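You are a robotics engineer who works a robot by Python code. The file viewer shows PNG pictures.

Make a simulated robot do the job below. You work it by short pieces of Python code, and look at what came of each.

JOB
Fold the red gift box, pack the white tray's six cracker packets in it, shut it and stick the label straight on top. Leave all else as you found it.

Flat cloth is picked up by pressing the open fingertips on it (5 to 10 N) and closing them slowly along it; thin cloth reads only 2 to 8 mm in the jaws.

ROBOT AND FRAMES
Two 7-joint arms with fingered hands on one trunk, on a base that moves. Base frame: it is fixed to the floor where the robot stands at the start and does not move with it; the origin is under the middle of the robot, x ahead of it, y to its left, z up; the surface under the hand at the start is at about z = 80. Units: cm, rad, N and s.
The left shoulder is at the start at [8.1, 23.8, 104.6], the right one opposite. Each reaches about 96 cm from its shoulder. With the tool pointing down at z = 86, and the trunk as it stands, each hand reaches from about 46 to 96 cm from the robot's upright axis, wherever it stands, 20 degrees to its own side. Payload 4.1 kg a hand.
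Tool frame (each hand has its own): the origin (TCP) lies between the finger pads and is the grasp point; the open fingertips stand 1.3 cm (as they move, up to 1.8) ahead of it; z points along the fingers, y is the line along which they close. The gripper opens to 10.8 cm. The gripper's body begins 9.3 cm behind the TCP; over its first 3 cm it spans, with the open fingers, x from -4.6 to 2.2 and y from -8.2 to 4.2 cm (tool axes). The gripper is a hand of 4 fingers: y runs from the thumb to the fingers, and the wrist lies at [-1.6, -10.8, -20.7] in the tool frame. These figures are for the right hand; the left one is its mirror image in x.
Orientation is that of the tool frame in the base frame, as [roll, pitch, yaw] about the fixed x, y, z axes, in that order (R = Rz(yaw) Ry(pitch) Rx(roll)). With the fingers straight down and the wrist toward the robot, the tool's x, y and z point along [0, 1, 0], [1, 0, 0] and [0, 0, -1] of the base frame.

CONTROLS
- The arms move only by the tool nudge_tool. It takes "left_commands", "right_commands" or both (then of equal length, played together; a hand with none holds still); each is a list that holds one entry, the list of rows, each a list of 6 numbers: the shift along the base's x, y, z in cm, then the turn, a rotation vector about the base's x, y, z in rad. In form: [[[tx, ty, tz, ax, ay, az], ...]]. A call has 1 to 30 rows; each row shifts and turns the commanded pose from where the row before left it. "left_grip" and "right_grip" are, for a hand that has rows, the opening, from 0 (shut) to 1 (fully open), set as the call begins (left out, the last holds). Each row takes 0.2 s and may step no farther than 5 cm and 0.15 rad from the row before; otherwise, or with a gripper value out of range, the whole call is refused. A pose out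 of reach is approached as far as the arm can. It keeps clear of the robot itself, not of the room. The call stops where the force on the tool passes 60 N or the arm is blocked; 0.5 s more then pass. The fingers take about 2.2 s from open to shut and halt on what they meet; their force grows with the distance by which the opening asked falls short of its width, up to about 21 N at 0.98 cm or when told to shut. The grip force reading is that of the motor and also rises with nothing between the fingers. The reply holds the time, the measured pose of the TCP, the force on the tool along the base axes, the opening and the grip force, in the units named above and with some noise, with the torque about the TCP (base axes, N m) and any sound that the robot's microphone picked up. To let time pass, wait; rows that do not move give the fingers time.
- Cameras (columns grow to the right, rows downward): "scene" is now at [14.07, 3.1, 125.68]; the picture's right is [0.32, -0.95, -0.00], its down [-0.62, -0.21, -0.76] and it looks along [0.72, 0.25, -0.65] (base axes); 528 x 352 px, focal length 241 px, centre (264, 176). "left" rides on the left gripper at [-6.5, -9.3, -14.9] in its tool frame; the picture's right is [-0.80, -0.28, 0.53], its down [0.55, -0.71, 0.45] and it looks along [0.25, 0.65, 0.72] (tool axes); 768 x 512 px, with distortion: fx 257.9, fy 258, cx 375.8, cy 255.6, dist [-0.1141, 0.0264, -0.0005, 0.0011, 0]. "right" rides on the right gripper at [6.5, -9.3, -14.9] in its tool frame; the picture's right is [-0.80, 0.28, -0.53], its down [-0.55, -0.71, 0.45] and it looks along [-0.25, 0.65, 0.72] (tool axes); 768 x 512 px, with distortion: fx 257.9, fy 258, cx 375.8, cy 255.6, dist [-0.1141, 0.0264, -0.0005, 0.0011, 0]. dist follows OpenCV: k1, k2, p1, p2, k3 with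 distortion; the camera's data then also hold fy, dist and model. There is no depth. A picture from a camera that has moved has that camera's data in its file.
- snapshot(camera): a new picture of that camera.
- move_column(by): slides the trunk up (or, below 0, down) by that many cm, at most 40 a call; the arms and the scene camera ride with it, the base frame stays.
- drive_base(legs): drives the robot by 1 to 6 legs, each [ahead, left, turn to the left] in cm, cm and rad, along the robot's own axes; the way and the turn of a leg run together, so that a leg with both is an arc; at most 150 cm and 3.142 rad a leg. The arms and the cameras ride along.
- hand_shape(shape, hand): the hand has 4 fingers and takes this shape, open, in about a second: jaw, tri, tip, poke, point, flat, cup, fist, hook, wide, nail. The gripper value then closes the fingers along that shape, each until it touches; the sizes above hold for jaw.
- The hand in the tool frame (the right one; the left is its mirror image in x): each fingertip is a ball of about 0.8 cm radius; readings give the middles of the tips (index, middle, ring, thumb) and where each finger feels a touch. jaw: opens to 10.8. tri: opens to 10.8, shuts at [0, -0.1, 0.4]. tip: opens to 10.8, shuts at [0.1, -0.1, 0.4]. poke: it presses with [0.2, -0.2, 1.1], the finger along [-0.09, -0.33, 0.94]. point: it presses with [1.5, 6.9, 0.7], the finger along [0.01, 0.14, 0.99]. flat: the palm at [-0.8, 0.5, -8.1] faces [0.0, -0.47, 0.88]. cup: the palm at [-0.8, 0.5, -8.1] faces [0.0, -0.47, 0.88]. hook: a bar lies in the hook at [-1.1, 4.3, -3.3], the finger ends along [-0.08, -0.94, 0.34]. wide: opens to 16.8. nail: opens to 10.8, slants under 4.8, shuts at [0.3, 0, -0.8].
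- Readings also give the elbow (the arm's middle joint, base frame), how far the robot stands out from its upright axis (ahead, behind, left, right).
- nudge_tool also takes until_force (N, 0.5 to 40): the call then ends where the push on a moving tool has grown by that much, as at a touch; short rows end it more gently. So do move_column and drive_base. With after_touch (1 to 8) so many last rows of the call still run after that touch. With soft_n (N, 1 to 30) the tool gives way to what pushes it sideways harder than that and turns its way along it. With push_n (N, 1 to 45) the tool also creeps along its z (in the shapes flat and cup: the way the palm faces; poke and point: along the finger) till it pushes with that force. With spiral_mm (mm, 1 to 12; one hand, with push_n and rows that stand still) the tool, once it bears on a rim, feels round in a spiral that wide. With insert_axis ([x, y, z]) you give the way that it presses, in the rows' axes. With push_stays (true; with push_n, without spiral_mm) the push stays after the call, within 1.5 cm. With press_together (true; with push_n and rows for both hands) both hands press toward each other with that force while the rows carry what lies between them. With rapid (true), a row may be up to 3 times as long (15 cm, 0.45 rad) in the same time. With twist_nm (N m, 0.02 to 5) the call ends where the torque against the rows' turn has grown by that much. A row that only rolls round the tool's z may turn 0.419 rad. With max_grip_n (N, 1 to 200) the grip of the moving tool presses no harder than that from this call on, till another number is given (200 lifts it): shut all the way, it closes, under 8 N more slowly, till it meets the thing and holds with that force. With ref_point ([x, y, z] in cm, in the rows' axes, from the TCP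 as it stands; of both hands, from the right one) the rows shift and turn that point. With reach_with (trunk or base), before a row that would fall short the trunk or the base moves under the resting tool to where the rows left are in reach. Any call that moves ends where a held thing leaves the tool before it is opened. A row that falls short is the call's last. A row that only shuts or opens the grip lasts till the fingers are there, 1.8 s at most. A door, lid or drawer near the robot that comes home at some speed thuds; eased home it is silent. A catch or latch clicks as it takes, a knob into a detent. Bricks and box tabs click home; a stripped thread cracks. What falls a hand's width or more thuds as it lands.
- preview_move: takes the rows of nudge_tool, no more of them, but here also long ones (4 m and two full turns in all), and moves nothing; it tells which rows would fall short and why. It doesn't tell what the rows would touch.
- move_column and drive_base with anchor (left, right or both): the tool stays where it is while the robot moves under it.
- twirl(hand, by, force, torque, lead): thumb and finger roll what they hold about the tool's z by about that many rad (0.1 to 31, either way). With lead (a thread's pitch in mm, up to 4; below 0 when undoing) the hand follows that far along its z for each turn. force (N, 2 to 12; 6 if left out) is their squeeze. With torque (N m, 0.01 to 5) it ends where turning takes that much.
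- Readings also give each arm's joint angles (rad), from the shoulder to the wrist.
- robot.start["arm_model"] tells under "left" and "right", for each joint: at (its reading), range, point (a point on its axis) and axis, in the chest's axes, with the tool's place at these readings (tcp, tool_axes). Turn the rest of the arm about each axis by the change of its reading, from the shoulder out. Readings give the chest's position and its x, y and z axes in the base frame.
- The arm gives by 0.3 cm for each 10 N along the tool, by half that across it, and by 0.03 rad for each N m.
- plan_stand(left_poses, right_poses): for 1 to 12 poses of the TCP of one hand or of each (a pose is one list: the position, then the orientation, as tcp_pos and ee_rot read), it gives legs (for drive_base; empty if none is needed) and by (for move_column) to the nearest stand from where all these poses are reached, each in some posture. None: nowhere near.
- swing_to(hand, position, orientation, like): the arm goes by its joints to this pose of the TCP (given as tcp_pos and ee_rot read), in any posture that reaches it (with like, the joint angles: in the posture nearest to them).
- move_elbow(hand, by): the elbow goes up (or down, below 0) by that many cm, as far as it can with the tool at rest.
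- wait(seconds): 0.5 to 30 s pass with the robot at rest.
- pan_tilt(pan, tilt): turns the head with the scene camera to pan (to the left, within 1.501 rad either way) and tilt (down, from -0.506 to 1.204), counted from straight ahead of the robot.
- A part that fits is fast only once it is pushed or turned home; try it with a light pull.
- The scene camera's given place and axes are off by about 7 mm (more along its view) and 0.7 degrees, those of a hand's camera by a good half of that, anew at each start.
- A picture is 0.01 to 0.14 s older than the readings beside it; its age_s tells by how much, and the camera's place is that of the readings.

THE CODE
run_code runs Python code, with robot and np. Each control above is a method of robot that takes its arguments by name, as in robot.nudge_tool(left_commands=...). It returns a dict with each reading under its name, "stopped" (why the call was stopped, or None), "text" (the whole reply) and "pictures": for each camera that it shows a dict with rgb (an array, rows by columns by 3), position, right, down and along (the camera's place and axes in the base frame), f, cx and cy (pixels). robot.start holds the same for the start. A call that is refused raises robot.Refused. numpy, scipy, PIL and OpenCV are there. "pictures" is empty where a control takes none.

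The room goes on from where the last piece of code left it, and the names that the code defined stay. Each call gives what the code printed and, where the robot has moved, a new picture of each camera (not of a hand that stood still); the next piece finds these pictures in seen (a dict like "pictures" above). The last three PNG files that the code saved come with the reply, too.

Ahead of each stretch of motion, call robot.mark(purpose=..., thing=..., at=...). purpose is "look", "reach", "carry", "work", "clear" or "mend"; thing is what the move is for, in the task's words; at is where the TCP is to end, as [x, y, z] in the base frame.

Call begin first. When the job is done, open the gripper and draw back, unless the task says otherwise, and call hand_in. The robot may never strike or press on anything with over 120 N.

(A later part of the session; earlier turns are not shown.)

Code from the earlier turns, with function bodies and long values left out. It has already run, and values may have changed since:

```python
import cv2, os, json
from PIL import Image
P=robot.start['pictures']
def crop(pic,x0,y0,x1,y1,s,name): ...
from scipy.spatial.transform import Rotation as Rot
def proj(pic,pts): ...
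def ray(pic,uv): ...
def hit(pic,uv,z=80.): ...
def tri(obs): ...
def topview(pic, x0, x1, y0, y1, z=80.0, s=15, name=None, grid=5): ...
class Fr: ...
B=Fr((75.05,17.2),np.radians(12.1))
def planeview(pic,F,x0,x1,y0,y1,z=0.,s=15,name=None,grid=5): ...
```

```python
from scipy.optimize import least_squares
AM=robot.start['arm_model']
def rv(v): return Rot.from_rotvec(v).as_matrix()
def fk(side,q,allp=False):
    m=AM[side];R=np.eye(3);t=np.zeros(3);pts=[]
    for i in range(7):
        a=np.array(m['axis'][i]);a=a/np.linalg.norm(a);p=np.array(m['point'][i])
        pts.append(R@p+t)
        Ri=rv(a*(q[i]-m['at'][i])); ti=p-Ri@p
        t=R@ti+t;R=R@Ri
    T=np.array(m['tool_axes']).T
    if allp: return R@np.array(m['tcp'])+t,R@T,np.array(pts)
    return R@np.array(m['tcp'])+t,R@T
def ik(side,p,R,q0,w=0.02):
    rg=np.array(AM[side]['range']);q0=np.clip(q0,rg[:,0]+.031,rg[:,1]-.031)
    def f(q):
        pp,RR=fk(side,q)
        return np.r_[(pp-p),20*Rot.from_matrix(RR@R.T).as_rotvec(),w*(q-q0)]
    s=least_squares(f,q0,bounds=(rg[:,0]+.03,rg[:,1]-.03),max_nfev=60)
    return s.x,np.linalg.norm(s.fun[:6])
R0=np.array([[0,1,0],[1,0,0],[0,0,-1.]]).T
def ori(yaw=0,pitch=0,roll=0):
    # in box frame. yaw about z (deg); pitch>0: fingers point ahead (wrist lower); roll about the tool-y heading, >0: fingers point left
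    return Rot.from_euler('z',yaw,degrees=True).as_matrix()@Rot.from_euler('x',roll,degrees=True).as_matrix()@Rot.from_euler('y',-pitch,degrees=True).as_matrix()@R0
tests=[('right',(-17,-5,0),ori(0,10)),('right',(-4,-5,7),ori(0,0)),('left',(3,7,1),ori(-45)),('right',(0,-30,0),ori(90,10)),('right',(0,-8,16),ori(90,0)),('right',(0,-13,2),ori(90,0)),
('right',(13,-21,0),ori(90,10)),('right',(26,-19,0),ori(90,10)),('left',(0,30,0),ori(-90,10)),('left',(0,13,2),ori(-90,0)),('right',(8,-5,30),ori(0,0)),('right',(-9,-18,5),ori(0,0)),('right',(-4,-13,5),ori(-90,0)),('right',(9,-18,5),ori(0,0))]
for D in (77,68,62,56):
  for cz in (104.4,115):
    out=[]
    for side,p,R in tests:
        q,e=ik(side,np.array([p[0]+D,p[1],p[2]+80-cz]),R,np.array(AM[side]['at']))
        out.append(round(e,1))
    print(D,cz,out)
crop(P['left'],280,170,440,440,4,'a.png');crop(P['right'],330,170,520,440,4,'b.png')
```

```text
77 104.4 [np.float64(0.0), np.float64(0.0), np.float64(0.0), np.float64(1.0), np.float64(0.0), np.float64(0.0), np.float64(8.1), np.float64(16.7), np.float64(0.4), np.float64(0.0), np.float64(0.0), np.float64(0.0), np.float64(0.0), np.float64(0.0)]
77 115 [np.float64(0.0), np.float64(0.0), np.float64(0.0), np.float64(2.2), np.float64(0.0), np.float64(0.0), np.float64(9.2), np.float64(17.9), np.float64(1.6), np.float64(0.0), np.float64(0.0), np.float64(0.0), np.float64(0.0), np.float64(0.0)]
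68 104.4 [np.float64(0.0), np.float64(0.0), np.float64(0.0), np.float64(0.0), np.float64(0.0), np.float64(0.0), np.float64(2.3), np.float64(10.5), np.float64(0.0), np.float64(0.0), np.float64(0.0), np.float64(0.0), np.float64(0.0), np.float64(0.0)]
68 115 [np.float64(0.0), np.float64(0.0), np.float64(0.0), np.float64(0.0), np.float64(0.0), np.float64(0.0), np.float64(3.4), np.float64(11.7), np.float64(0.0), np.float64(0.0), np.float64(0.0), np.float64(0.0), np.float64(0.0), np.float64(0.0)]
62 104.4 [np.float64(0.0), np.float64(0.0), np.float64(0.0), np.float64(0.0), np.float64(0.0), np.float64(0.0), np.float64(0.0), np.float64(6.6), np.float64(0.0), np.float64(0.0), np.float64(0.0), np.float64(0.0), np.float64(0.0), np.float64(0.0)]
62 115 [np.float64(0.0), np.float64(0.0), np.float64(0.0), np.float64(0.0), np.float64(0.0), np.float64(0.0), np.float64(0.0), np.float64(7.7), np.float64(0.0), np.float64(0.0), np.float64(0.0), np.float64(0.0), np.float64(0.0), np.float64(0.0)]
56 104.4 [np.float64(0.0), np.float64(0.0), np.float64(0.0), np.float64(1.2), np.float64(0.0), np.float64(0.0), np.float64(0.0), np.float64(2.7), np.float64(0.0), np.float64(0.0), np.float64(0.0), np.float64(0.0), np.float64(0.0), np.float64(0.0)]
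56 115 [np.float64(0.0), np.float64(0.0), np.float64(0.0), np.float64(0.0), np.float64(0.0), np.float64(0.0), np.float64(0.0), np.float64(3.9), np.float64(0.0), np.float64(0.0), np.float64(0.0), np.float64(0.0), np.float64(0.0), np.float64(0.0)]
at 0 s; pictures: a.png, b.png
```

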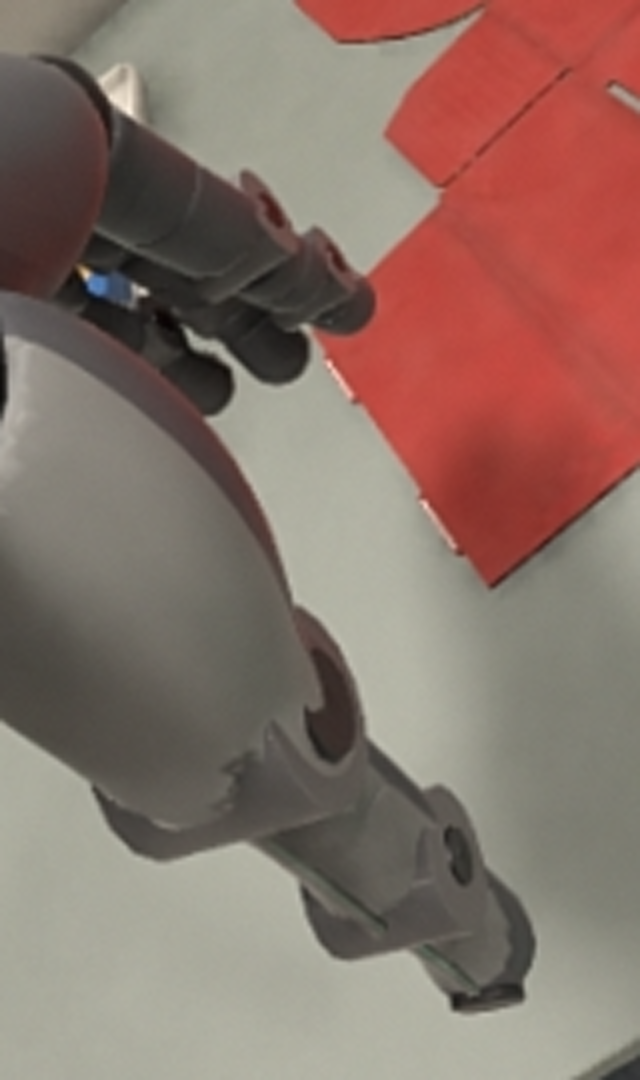

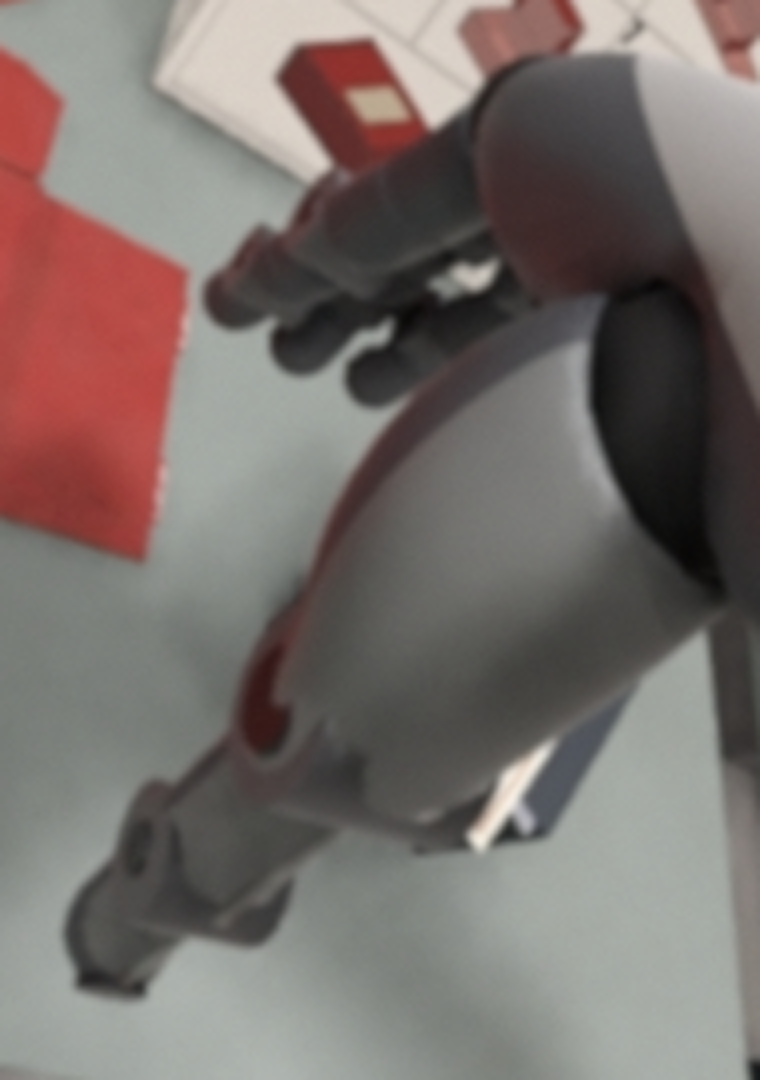

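```python
S=dict(robot.start)
def upd(r):
    global S
    S.update({k:v for k,v in r.items() if k!='pictures'})
    return r
def pose(side,F=None):
    F=F or B
    p=np.array(S[side+'_tcp_pos']);R=Rot.from_euler('xyz',S[side+'_ee_rot']).as_matrix()
    return F.b(p),F.R.T@R
def tips(side,F=None):
    p,R=pose(side,F);return np.array(S[side+'_fingertips'])@R.T+p
def rep(r,sides=('left','right')):
    print('t',r.get('time'),'stopped:',r.get('stopped'))
    for s in sides:
        p,R=pose(s)
        print(s,'p',np.round(p,2),'F',np.round(B.R.T@np.array(S[s+'_ft_force']),1),'open',S[s+'_opening'],'ff',S[s+'_finger_force'],'q',np.round(S[s+'_joint angles'],2))
        print('   tips',np.round(tips(s),2).tolist())
    known=('time','left_','right_','trunk','robot x','stands out','chest','head pan')
    for l in r['text'].split('\n'):
        if not l.startswith(known) or 'touch' in l: print('  >',l)
np.set_printoptions(suppress=True,linewidth=160)
robot.mark(purpose='reach',thing='red gift box',at=[75,10,101])
r=upd(robot.drive_base(legs=[[14.7,3.0,0.217]]))
print(r['text'])
r=upd(robot.hand_shape(shape='nail',hand='right'))
print(r['text']); rep(r)
```

```text
time: 2.1
left_tcp_pos: [58.24, 55.44, 97.03]
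left_ee_rot: [-3.141, 0.003, 1.789]
left_ft_force: [0.0, 0.9, -0.6]
left_wrist_torque: [-0.01, 0.01, -0.01]
left_opening: 10.77
left_finger_force: 0.1
left_shape: jaw
left_fingertips: [[-0.88, 6.1, 0.46], [1.06, 6.22, 0.45], [2.83, 6.18, -0.01], [0.7, -6.11, 0.24]]
left_joint angles: [0.515, 1.293, 0.014, 2.293, 1.225, -1.684, 0.822]
left_elbow: [21.71, 66.96, 98.1]
right_tcp_pos: [75.41, 12.27, 100.84]
right_ee_rot: [-3.14, 0.002, 1.789]
right_ft_force: [0.4, 0.0, 0.2]
right_wrist_torque: [0.03, 0.01, 0.0]
right_opening: 10.79
right_finger_force: 0.0
right_shape: jaw
right_fingertips: [[0.91, 6.09, 0.43], [-1.03, 6.19, 0.42], [-2.78, 6.18, -0.05], [-0.64, -6.18, 0.17]]
right_joint angles: [1.655, 0.859, -1.047, 1.717, -1.908, 1.604, -1.967]
right_elbow: [64.47, -24.28, 115.99]
trunk travel left (down, up): [-55.0, 39.0]
robot x, y, heading: [14.0, 4.59, 0.213]
stands out: [69.8, 28.9, 67.7, 46.2]
chest position: [14.31, 4.66, 104.22]
chest axes: [[0.9766, 0.215, -0.0035], [-0.2151, 0.9766, -0.0011], [0.0032, 0.0018, 1.0]]
head pan, tilt: [0.33, 0.709]
time: 3.0
left_tcp_pos: [58.27, 55.46, 96.98]
left_ee_rot: [-3.141, 0.003, 1.789]
left_ft_force: [0.4, -0.1, -0.1]
left_wrist_torque: [0.0, 0.0, -0.03]
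left_opening: 10.77
left_finger_force: 0.1
left_shape: jaw
left_fingertips: [[-0.88, 6.1, 0.46], [1.06, 6.22, 0.45], [2.83, 6.18, -0.01], [0.7, -6.11, 0.24]]
left_joint angles: [0.515, 1.293, 0.012, 2.292, 1.225, -1.684, 0.822]
left_elbow: [21.71, 66.96, 98.1]
right_tcp_pos: [75.43, 12.29, 100.81]
right_ee_rot: [-3.14, 0.002, 1.789]
right_ft_force: [0.0, -0.9, 0.6]
right_wrist_torque: [0.01, 0.0, 0.0]
right_opening: 10.37
right_finger_force: 0.1
right_shape: nail
right_fingertips: [[-0.14, 5.72, 0.54], [-1.04, -0.42, -4.61], [-2.63, -0.67, -5.71], [-0.64, -6.18, 0.17]]
right_joint angles: [1.655, 0.859, -1.047, 1.717, -1.908, 1.604, -1.967]
right_elbow: [64.47, -24.28, 115.99]
trunk travel left (down, up): [-55.0, 39.0]
robot x, y, heading: [14.0, 4.58, 0.213]
stands out: [68.3, 28.9, 67.8, 46.1]
chest position: [14.33, 4.68, 104.22]
chest axes: [[0.9766, 0.215, -0.0038], [-0.215, 0.9766, -0.0013], [0.0035, 0.0021, 1.0]]
head pan, tilt: [0.33, 0.709]
t 3.0 stopped: None
left p [-8.39 40.93 16.98] F [ 0.4 -0.2 -0.1] open 10.77 ff 0.1 q [ 0.52  1.29  0.01  2.29  1.23 -1.68  0.82]
   tips [[-2.28, 40.09, 16.52], [-2.18, 42.03, 16.52], [-2.23, 43.8, 16.98], [-14.5, 41.58, 16.74]]
right p [-0.66 -4.88 20.81] F [-0.2 -0.9  0.6] open 10.37 ff 0.1 q [ 1.66  0.86 -1.05  1.72 -1.91  1.6  -1.97]
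   tips [[5.06, -4.98, 20.26], [-1.06, -5.91, 25.42], [-1.3, -7.5, 26.53], [-6.83, -5.56, 20.65]]
at 3 s; pictures: scene, right, left
```

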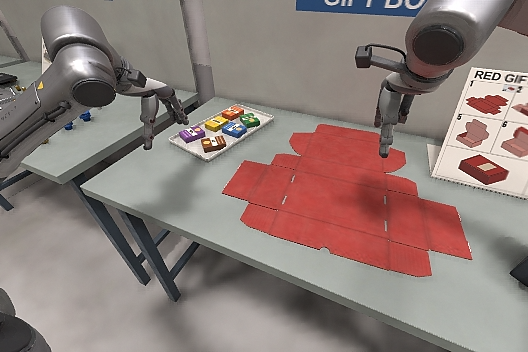

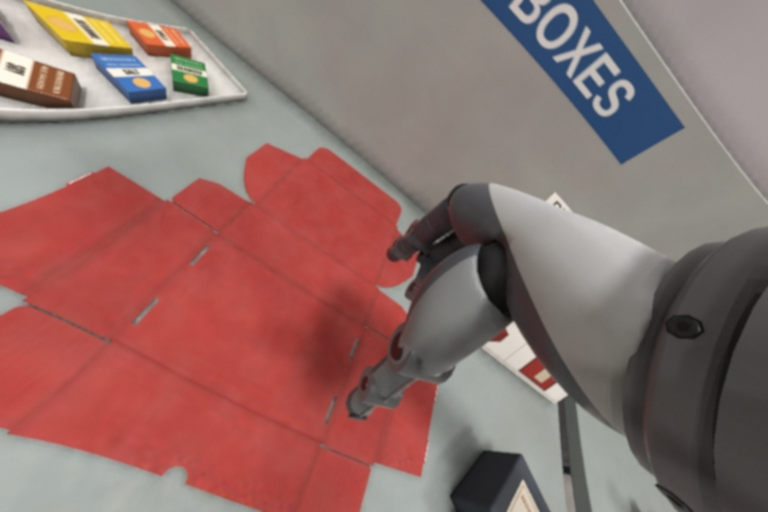

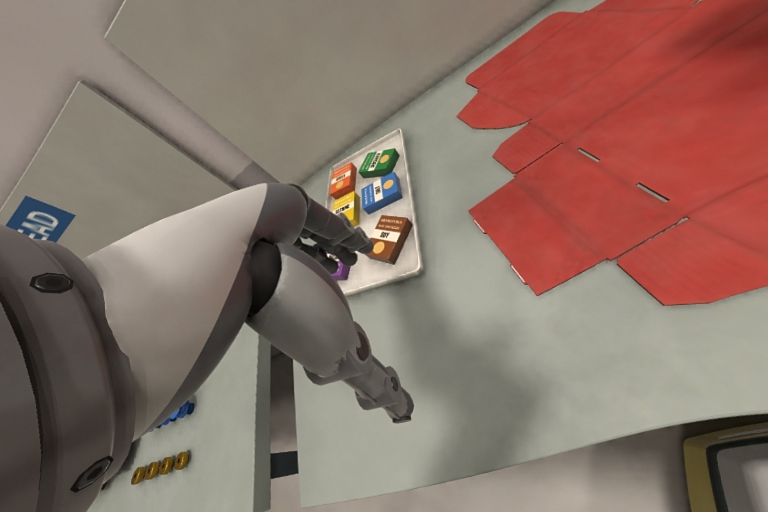

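```python
P1=dict(seen)
robot.mark(purpose='look',thing='red gift box',at=S['right_tcp_pos'])
r=upd(robot.pan_tilt(pan=0.0,tilt=0.68))
planeview(P1['right'],B,-20,48,-33,33,s=20,name='a.png',z=0.1)
planeview(P1['left'],B,-20,48,0,66,s=20,name='b.png',z=0.1)
```

```text
at 4 s; pictures: scene, a.png, b.png
```

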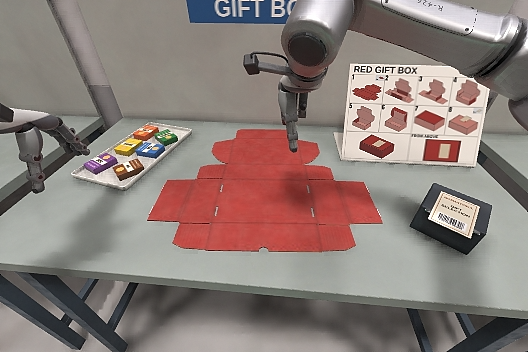

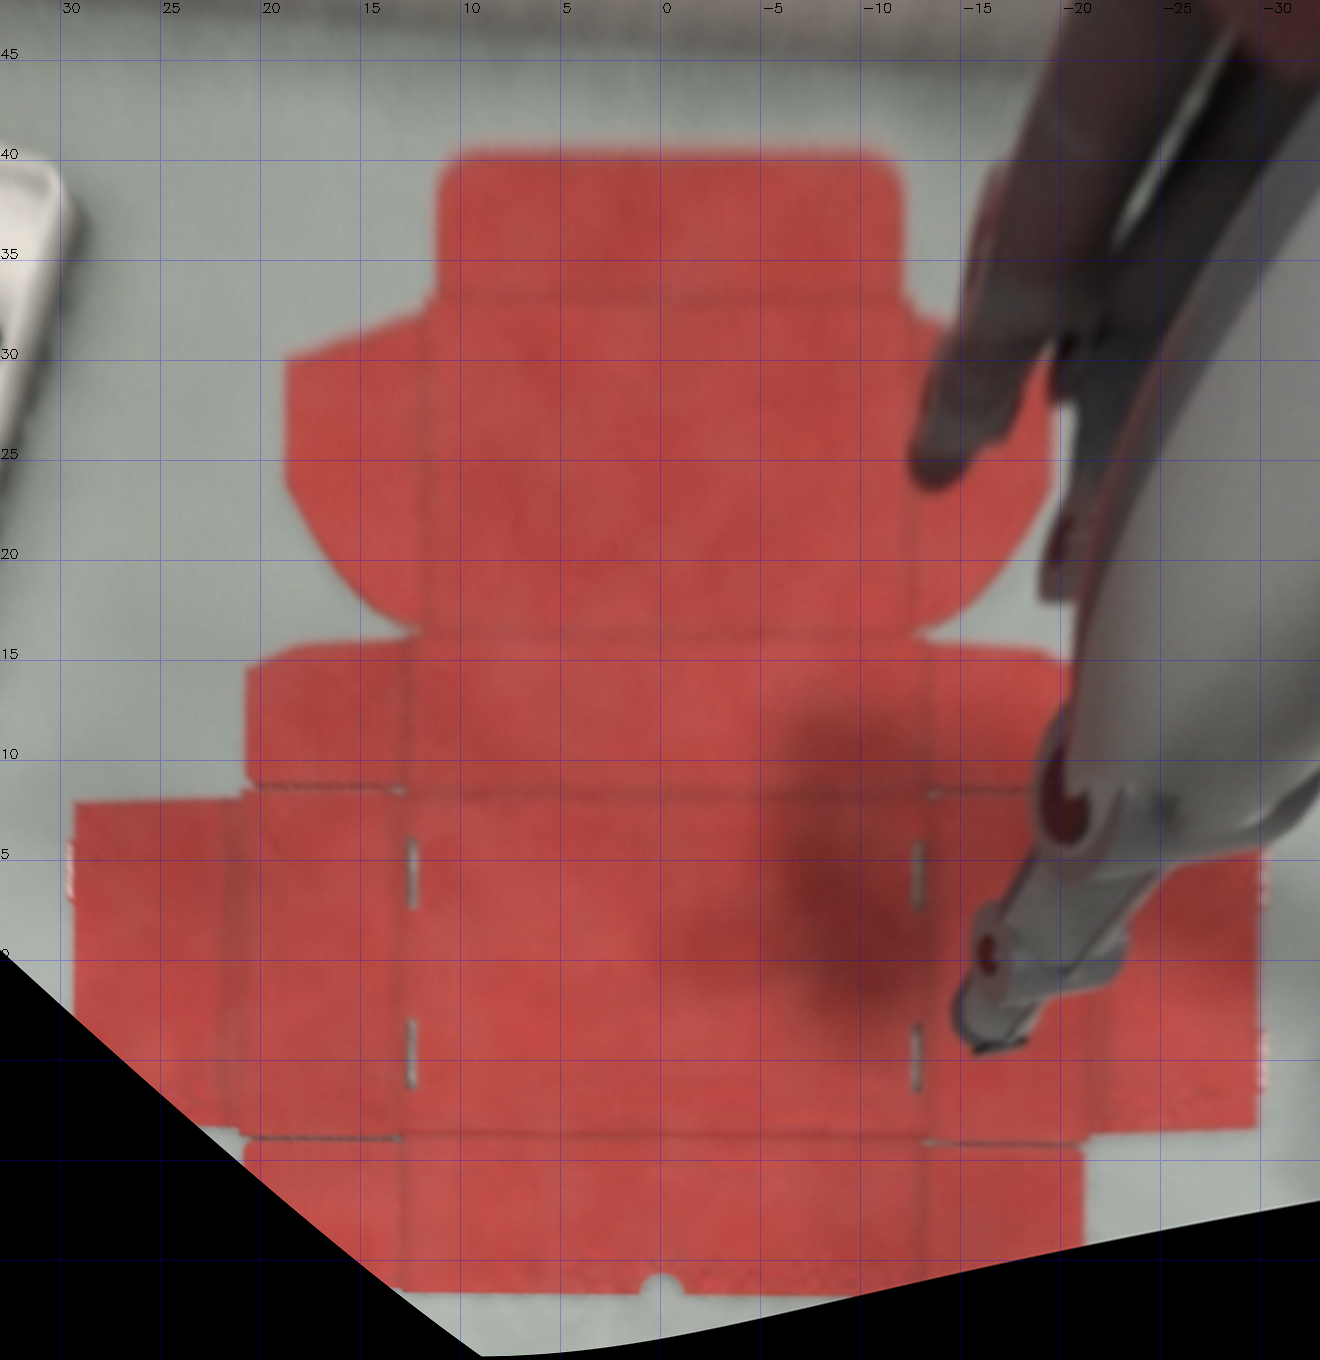

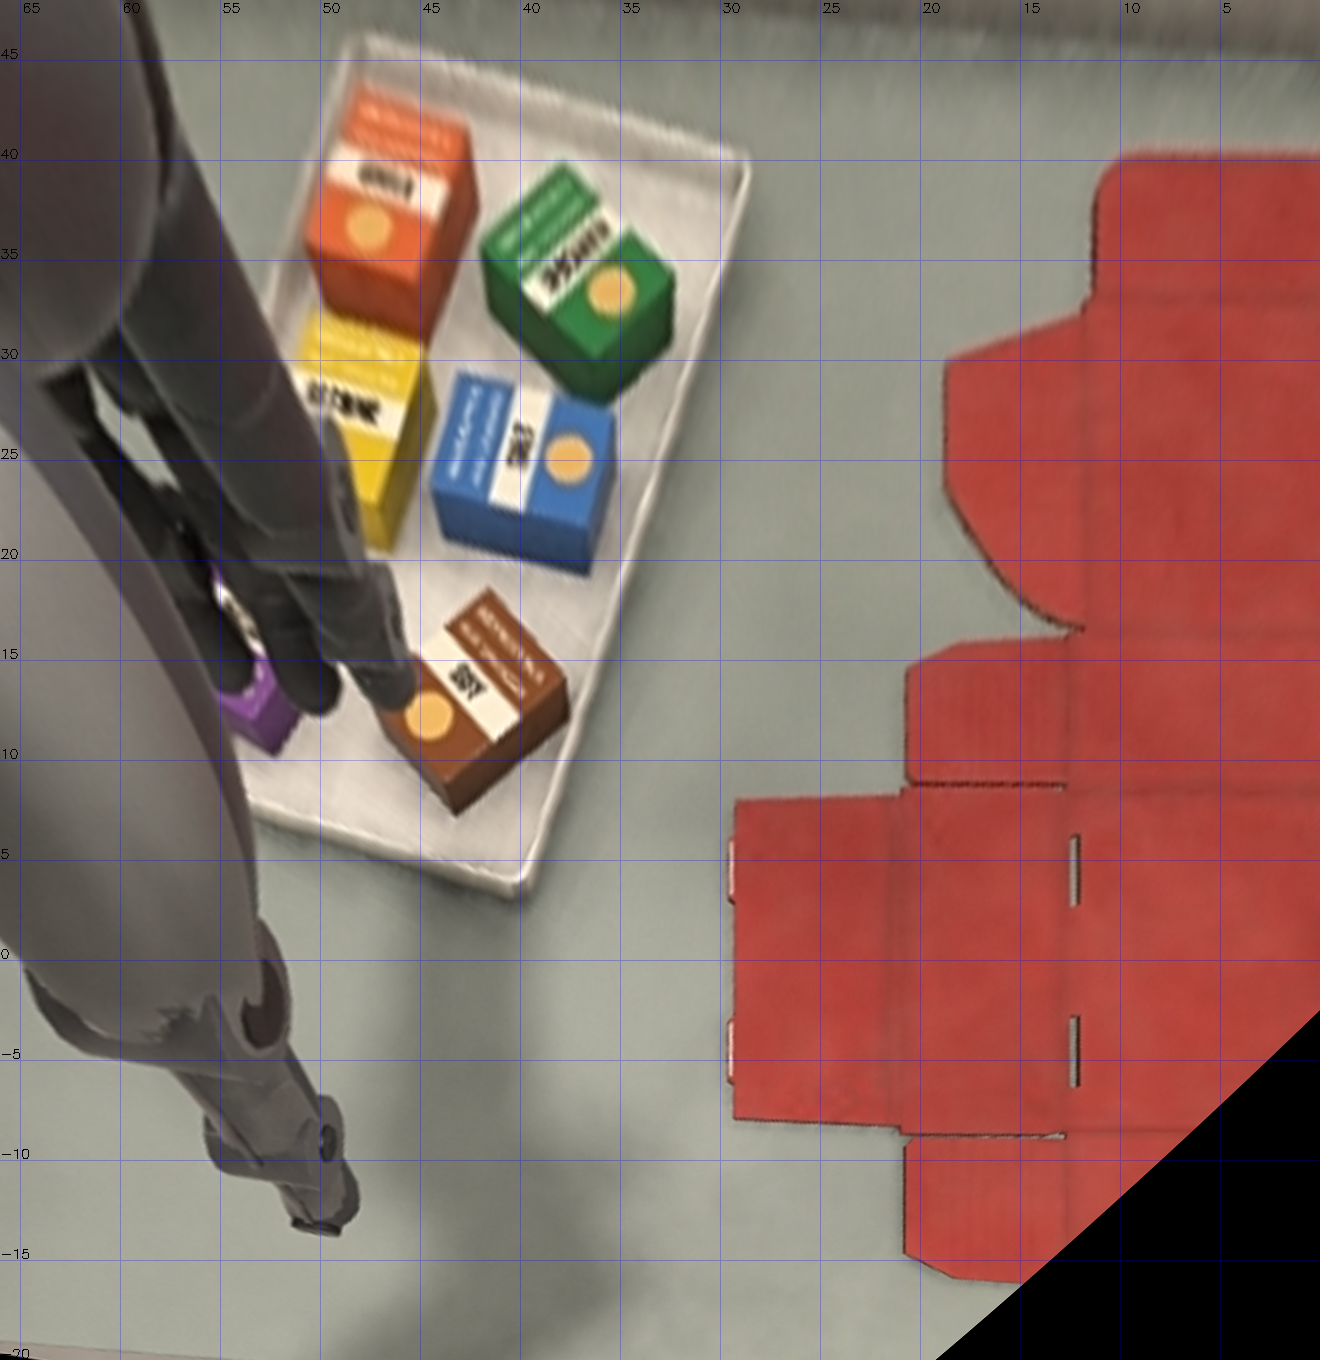

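```python
P2=dict(seen)
c=B.w([-0.1,-0.3,0]);B=Fr(c[:2],B.a)
def snap(cam,n=1):
    ims=[]
    for i in range(n):
        r=robot.snapshot(camera=cam);pic=r['pictures'][cam];ims.append(pic['rgb'].astype(float))
    pic=dict(pic);pic['rgb']=np.mean(ims,0).round().astype(np.uint8);return pic
sc=snap('scene',6)
src=np.float32([[350,64],[497,67],[476,166],[341,159]]);dst=np.float32([[20,20],[1220,20],[1220,920],[20,920]])
M=cv2.getPerspectiveTransform(src,dst)
Image.fromarray(cv2.warpPerspective(sc['rgb'],M,(1240,940),flags=cv2.INTER_LANCZOS4)).save('a.png')
crop(sc,400,170,510,270,9,'b.png')
```

```text
at 4 s; pictures: a.png, b.png
```

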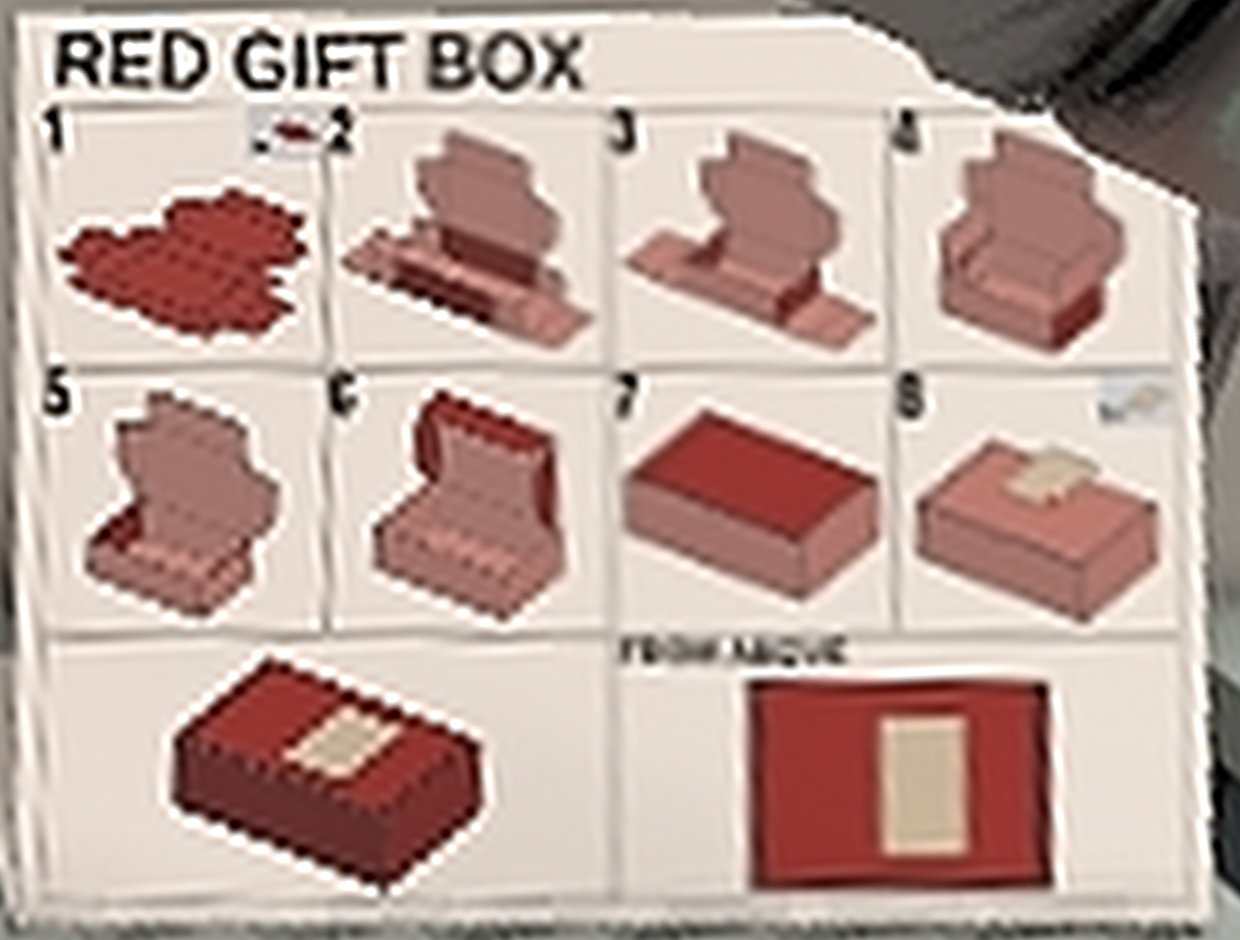

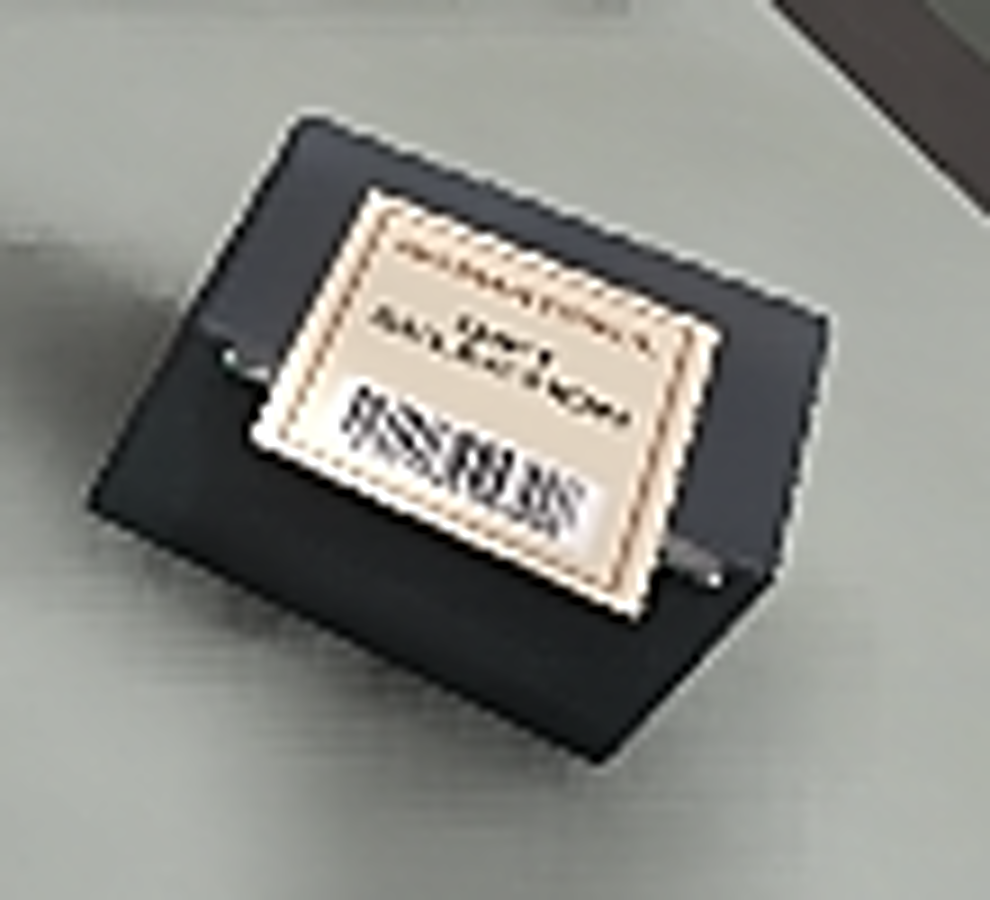

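```python
from scipy.spatial.transform import Slerp
def dense(side,wps,start=None):
    p0,Ra=start or pose(side)
    ps=[np.array(p0,float)];Rs=[Ra]
    for p,R in wps:
        ps.append(np.array(p,float));Rs.append(Rs[-1] if R is None else R)
    return np.array(ps),Rs
def cost(ps,Rs,v,w):
    d=np.linalg.norm(np.diff(ps,axis=0),axis=1)/v
    a=np.array([Rot.from_matrix(Rs[i+1]@Rs[i].T).magnitude() for i in range(len(Rs)-1)])/w
    return np.maximum(np.maximum(d,a),1e-6)
def sample(ps,Rs,c,n,ease,blend):
    s=np.r_[0,np.cumsum(c)];s/=s[-1]
    t=np.linspace(0,1,n+1)
    if ease and n>=4:
        wv=np.ones(n);wv[0]=wv[-1]=.5
        t=np.r_[0,np.cumsum(wv)]/wv.sum()
    t=np.clip(t,0,1);sl=Slerp(s,Rot.from_matrix(np.array(Rs)))
    Pp=np.stack([np.interp(t,s,ps[:,k]) for k in range(3)],1)
    if blend and n>=4: Pp[1:-1]=.25*Pp[:-2]+.5*Pp[1:-1]+.25*Pp[2:]
    return Pp,sl(t).as_matrix()
def torows(Pp,RR):
    return [list(map(float,np.r_[B.R@(Pp[i+1]-Pp[i]),B.R@Rot.from_matrix(RR[i+1]@RR[i].T).as_rotvec()])) for i in range(len(Pp)-1)]
def plan(L=None,R=None,v=4.,w=.13,n=None,ease=True,blend=False,hold=0):
    D={}
    for s,wps in (('left',L),('right',R)):
        if wps is not None:
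            ps,Rs=dense(s,wps);D[s]=(ps,Rs,cost(ps,Rs,v,w))
    m=max(int(np.ceil(d[2].sum())) for d in D.values())
    if ease and m>=3: m+=1
    n=max(n or 1,m)
    return {s:torows(*sample(*d,n,ease,blend))+[[0.]*6]*hold for s,d in D.items()}
def prev(L=None,R=None,**k):
    rows=plan(L,R,**k);kw={s+'_commands':[x[:30]] for s,x in rows.items()}
    r=robot.preview_move(**kw);print(len(list(rows.values())[0]),'rows:',r['text'])
def mark(purpose,thing,p): robot.mark(purpose=purpose,thing=thing,at=[float(x) for x in np.round(B.w(p),1)])
def go(L=None,R=None,lg=None,rg=None,v=4.,w=.13,n=None,ease=True,blend=False,hold=0,m=None,quiet=False,**kw):
    rows=plan(L,R,v,w,n,ease,blend,hold)
    if m: mark(m[0],m[1],(R if (R is not None and (len(m)<3 or m[2]=='right')) else L)[-1][0])
    N=len(list(rows.values())[0])
    for i in range(0,N,30):
        a={s+'_commands':[x[i:i+30]] for s,x in rows.items()}
        if lg is not None:a['left_grip']=lg
        if rg is not None:a['right_grip']=rg
        r=upd(robot.nudge_tool(**a,**kw))
        if r['stopped']:break
    if not quiet: rep(r,tuple(rows))
    return r
Lw=[((2,7,4),ori(-90))];Rw=[((-15.5,-7,4),ori(0))]
prev(Lw,Rw)
```

```text
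14 rows: every row is in reach
left fingertips at the last pose, as now bent (base frame): [[75.9, 17.9, 83.8], [77.8, 18.2, 83.8], [79.5, 18.5, 84.2], [74.9, 30.1, 84.0]]
right fingertips at the last pose, as now bent (base frame): [[66.8, 7.9, 83.7], [61.0, 5.7, 89.2], [61.1, 3.9, 90.2], [55.4, 4.8, 84.0]]
at 4 s; pictures: scene
```

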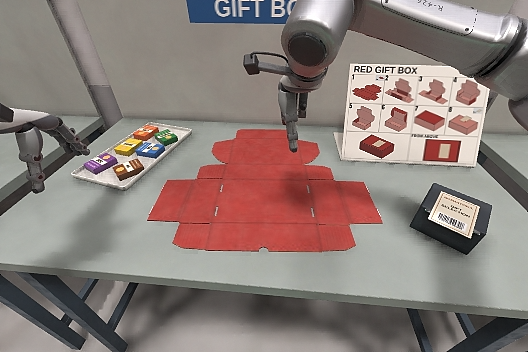

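```python
mark('reach','red gift box',(2,7,4))
r=upd(robot.hand_shape(shape='nail',hand='left'))
r=go(Lw,Rw,lg=0.58,rg=0.37,m=('reach','red gift box'))
print(S['left_fingertips'],S['right_fingertips'])
```

```text
t 9.1 stopped: None
left p [2.   6.93 4.26] F [-0.9 -0.4 -0.2] open 6.21 ff 0.1 q [ 1.03  0.61 -0.6   1.72  1.51 -1.51 -0.47]
   tips [[2.07, 2.94, 4.38], [2.95, 7.34, 9.35], [4.69, 7.73, 10.17], [2.37, 10.81, 4.54]]
right p [-15.67  -7.1    4.25] F [0.  0.6 0.3] open 4.06 ff 0.0 q [ 1.44  0.87 -1.18  2.32 -2.13  1.69 -1.44]
   tips [[-12.83, -6.95, 4.99], [-16.03, -8.17, 9.34], [-16.41, -9.76, 10.23], [-18.56, -7.17, 5.18]]
  > left joints allow a turn about the tool's z of: [2.618, -3.142]
  > right joints allow a turn about the tool's z of: [4.887, -1.047]
[[0.07, 3.99, -0.13], [0.98, -0.43, -5.08], [2.72, -0.82, -5.89], [0.37, -3.88, -0.26]] [[0.16, 2.84, -0.74], [-1.07, -0.36, -5.09], [-2.66, -0.73, -5.98], [-0.08, -2.89, -0.93]]
at 9 s; pictures: scene, right, left
```

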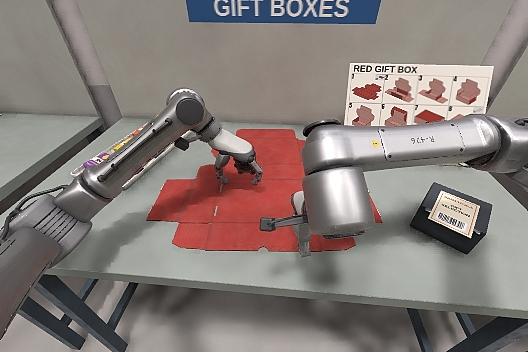

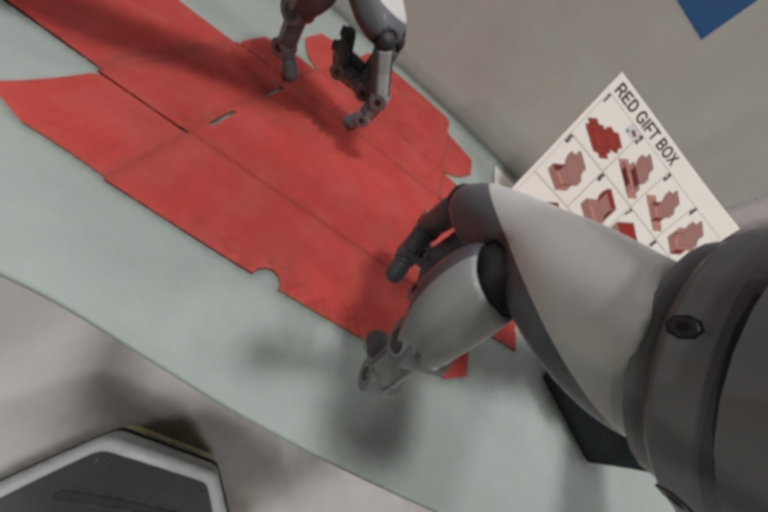

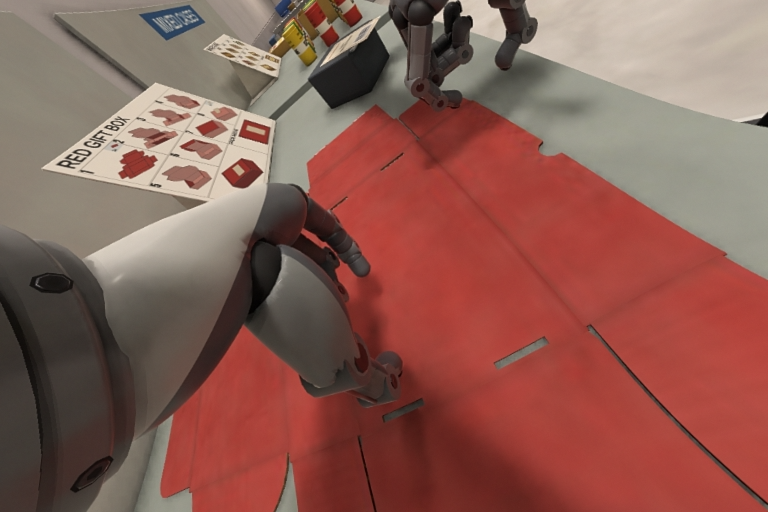

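```python
P3=dict(seen)
pl=snap('left',6);pr=snap('right',6)
crop(pl,390,0,560,120,8,'a.png')
crop(pr,260,0,420,140,8,'b.png')
print(proj(pl,B.w(tips('right'))),proj(pr,B.w(tips('left'))))
crop(pl,320,230,440,430,6,'c.png')
```

```text
[[454.35911081 101.04084619]
 [461.5787308   30.31695643]
 [452.50597192  15.22553966]
 [504.56064475  59.70076926]] [[348.9332897  124.17360075]
 [339.23152647  52.73989469]
 [346.40249128  39.77557972]
 [290.14508577  75.87193434]]
at 9 s; pictures: a.png, b.png, c.png
```

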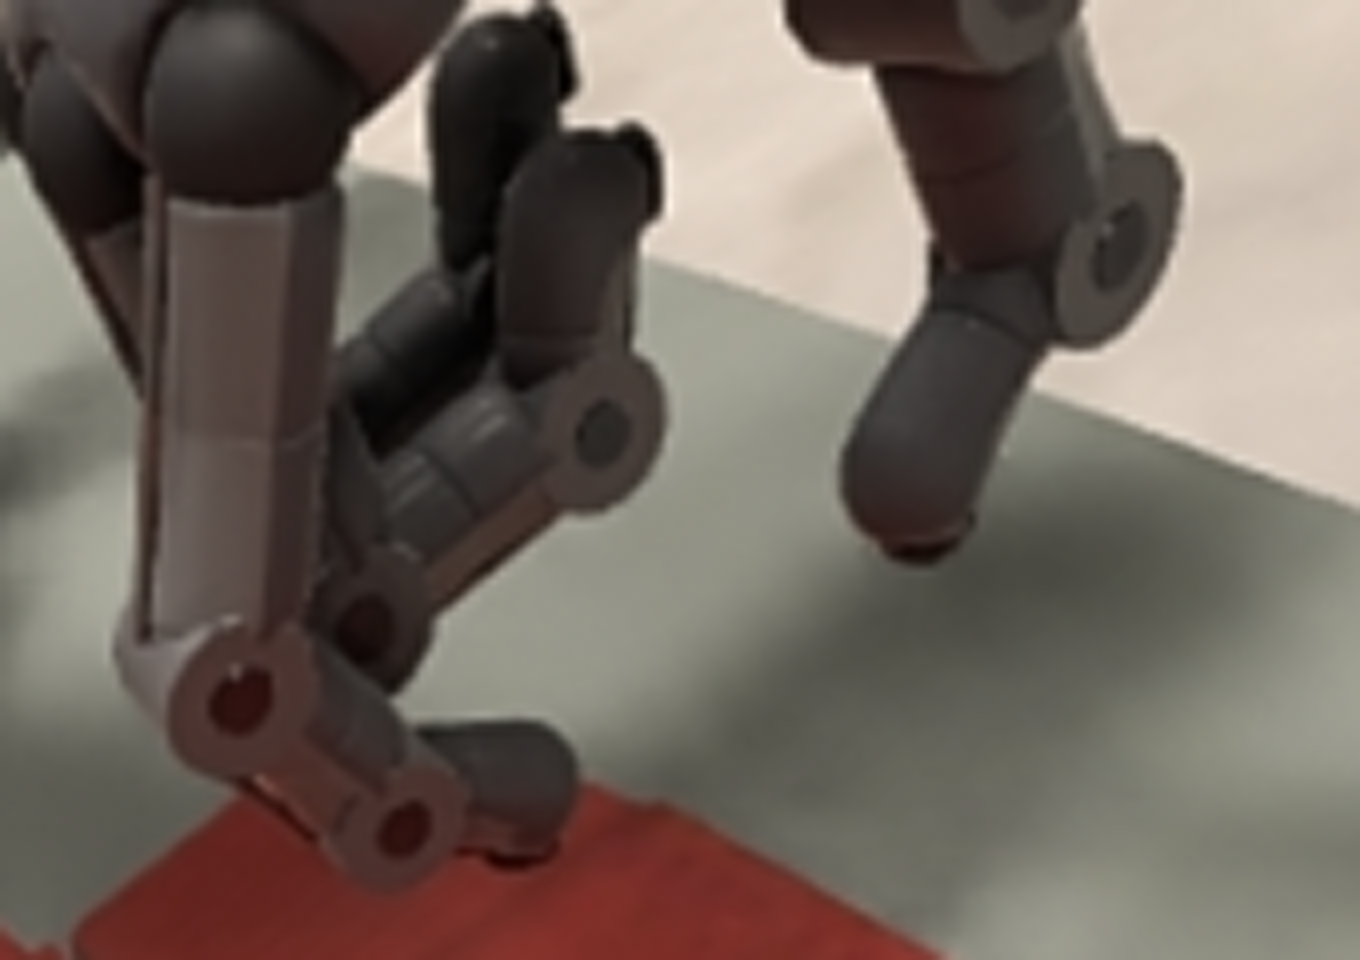

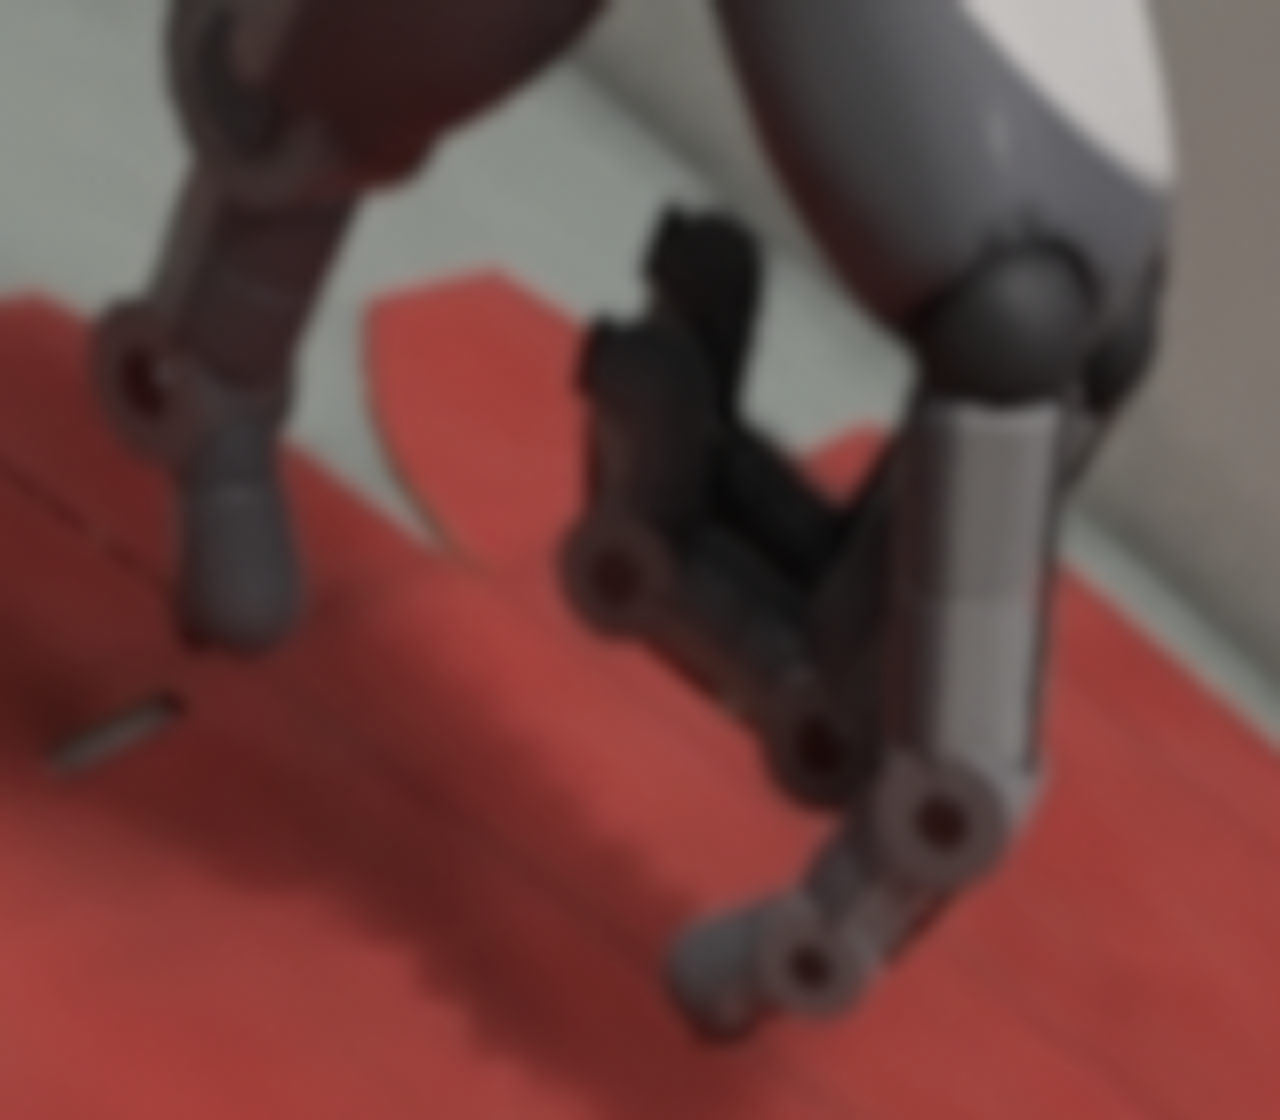

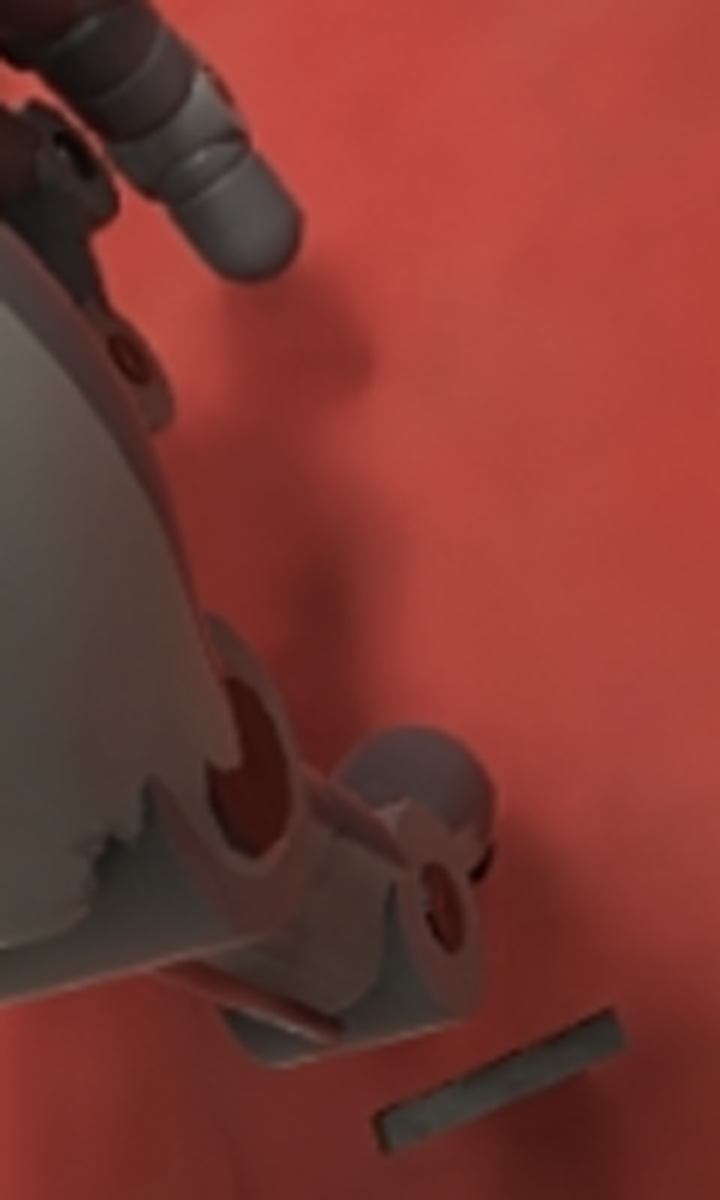

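```python
def tcp_for(side,i,p,R): return np.array(p,float)-R@np.array(S[side+'_fingertips'][i])
Rn=ori(0,10)
r=go([((2,7,1.7),ori(-90))],[(tcp_for('right',3,(-17.8,-7,1.9),Rn),Rn)],v=1.5,m=('reach','red gift box'),quiet=True)
def press(side,n,rows=5,stay=True,**k):
    r=upd(robot.nudge_tool(**{side+'_commands':[[[0.]*6]*rows]},push_n=n,push_stays=stay,**k));rep(r,(side,));return r
mark('work','red gift box',(2,7,1.1))
r=press('left',10)
p,R=pose('right')
r=go(R=[(p+[0,0,-1.4],None)],v=0.2,ease=False,until_force=2.5,m=('reach','red gift box'))
print(r['text'])
```

```text
t 11.1 stopped: None
left p [1.97 6.93 1.06] F [-0.8  1.  10. ] open 6.21 ff 0.0 q [ 0.98  0.59 -0.62  1.7   1.48 -1.48 -0.51]
   tips [[2.04, 2.94, 1.2], [2.96, 7.37, 6.14], [4.7, 7.76, 6.95], [2.34, 10.81, 1.31]]
  > left_touch: [[-0.38, 4.1, 0.76], -, -, [0.02, -4.08, 0.76]]
  > left joints allow a turn about the tool's z of: [2.618, -1.92]
t 13.1 stopped: stopped in row 7 (right hand): the force on the tool changed by as much as was asked; the commanded pose now lies on the row's line, as far along as the tool got
right p [-14.65  -6.8    0.44] F [0.8 0.3 0.2] open 4.04 ff 0.0 q [ 1.38  0.81 -1.29  2.4  -2.42  1.76 -1.34]
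   tips [[-11.97, -6.63, 1.65], [-15.86, -7.88, 5.39], [-16.37, -9.48, 6.2], [-17.55, -6.88, 0.85]]
  > left_touch: [[-0.31, 3.99, 0.81], -, -, [-0.16, -4.09, 0.84]]
  > right_touch: [-, -, -, [0.36, -2.46, 0.01]]
  > right joints allow a turn about the tool's z of: [4.887, -1.222]
  > stopped in row 7 (right hand): the force on the tool changed by as much as was asked; the commanded pose now lies on the row's line, as far along as the tool got
time: 13.1
left_tcp_pos: [75.49, 24.07, 81.05]
left_ee_rot: [3.141, 0.001, 0.212]
left_ft_force: [-0.6, 0.1, 7.6]
left_still pressing with: 10
left_wrist_torque: [0.21, 0.04, 0.01]
left_opening: 6.19
left_finger_force: 0.1
left_shape: nail
left_fingertips: [[0.07, 3.99, -0.13], [0.98, -0.43, -5.08], [2.72, -0.82, -5.89], [0.37, -3.88, -0.26]]
left_touch: [[-0.31, 3.99, 0.81], -, -, [-0.16, -4.09, 0.84]]
left_joint angles: [0.984, 0.595, -0.616, 1.702, 1.485, -1.475, -0.511]
left_elbow: [46.05, 50.33, 90.32]
right_tcp_pos: [62.12, 7.17, 80.44]
right_ee_rot: [2.971, -0.002, 1.786]
right_ft_force: [0.7, 0.5, 0.2]
right_wrist_torque: [0.0, 0.01, -0.02]
right_opening: 4.04
right_finger_force: 0.0
right_shape: nail
right_fingertips: [[0.16, 2.84, -0.74], [-1.07, -0.36, -5.09], [-2.66, -0.73, -5.98], [-0.07, -2.79, -0.9]]
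right_touch: [-, -, -, [0.36, -2.46, 0.01]]
right_joint angles: [1.384, 0.81, -1.288, 2.398, -2.421, 1.756, -1.34]
right_elbow: [65.48, -25.53, 105.16]
right joints allow a turn about the tool's z of: [4.887, -1.222]
trunk travel left (down, up): [-54.9, 39.1]
robot x, y, heading: [14.0, 4.58, 0.213]
stands out: [70.8, 28.9, 46.2, 46.9]
chest position: [14.37, 4.63, 104.21]
chest axes: [[0.9766, 0.2151, -0.0035], [-0.2151, 0.9766, 0.0], [0.0034, 0.0007, 1.0]]
head pan, tilt: [-0.002, 0.681]
stopped in row 7 (right hand): the force on the tool changed by as much as was asked; the commanded pose now lies on the row's line, as far along as the tool got
at 13 s; pictures: scene, right, left
```

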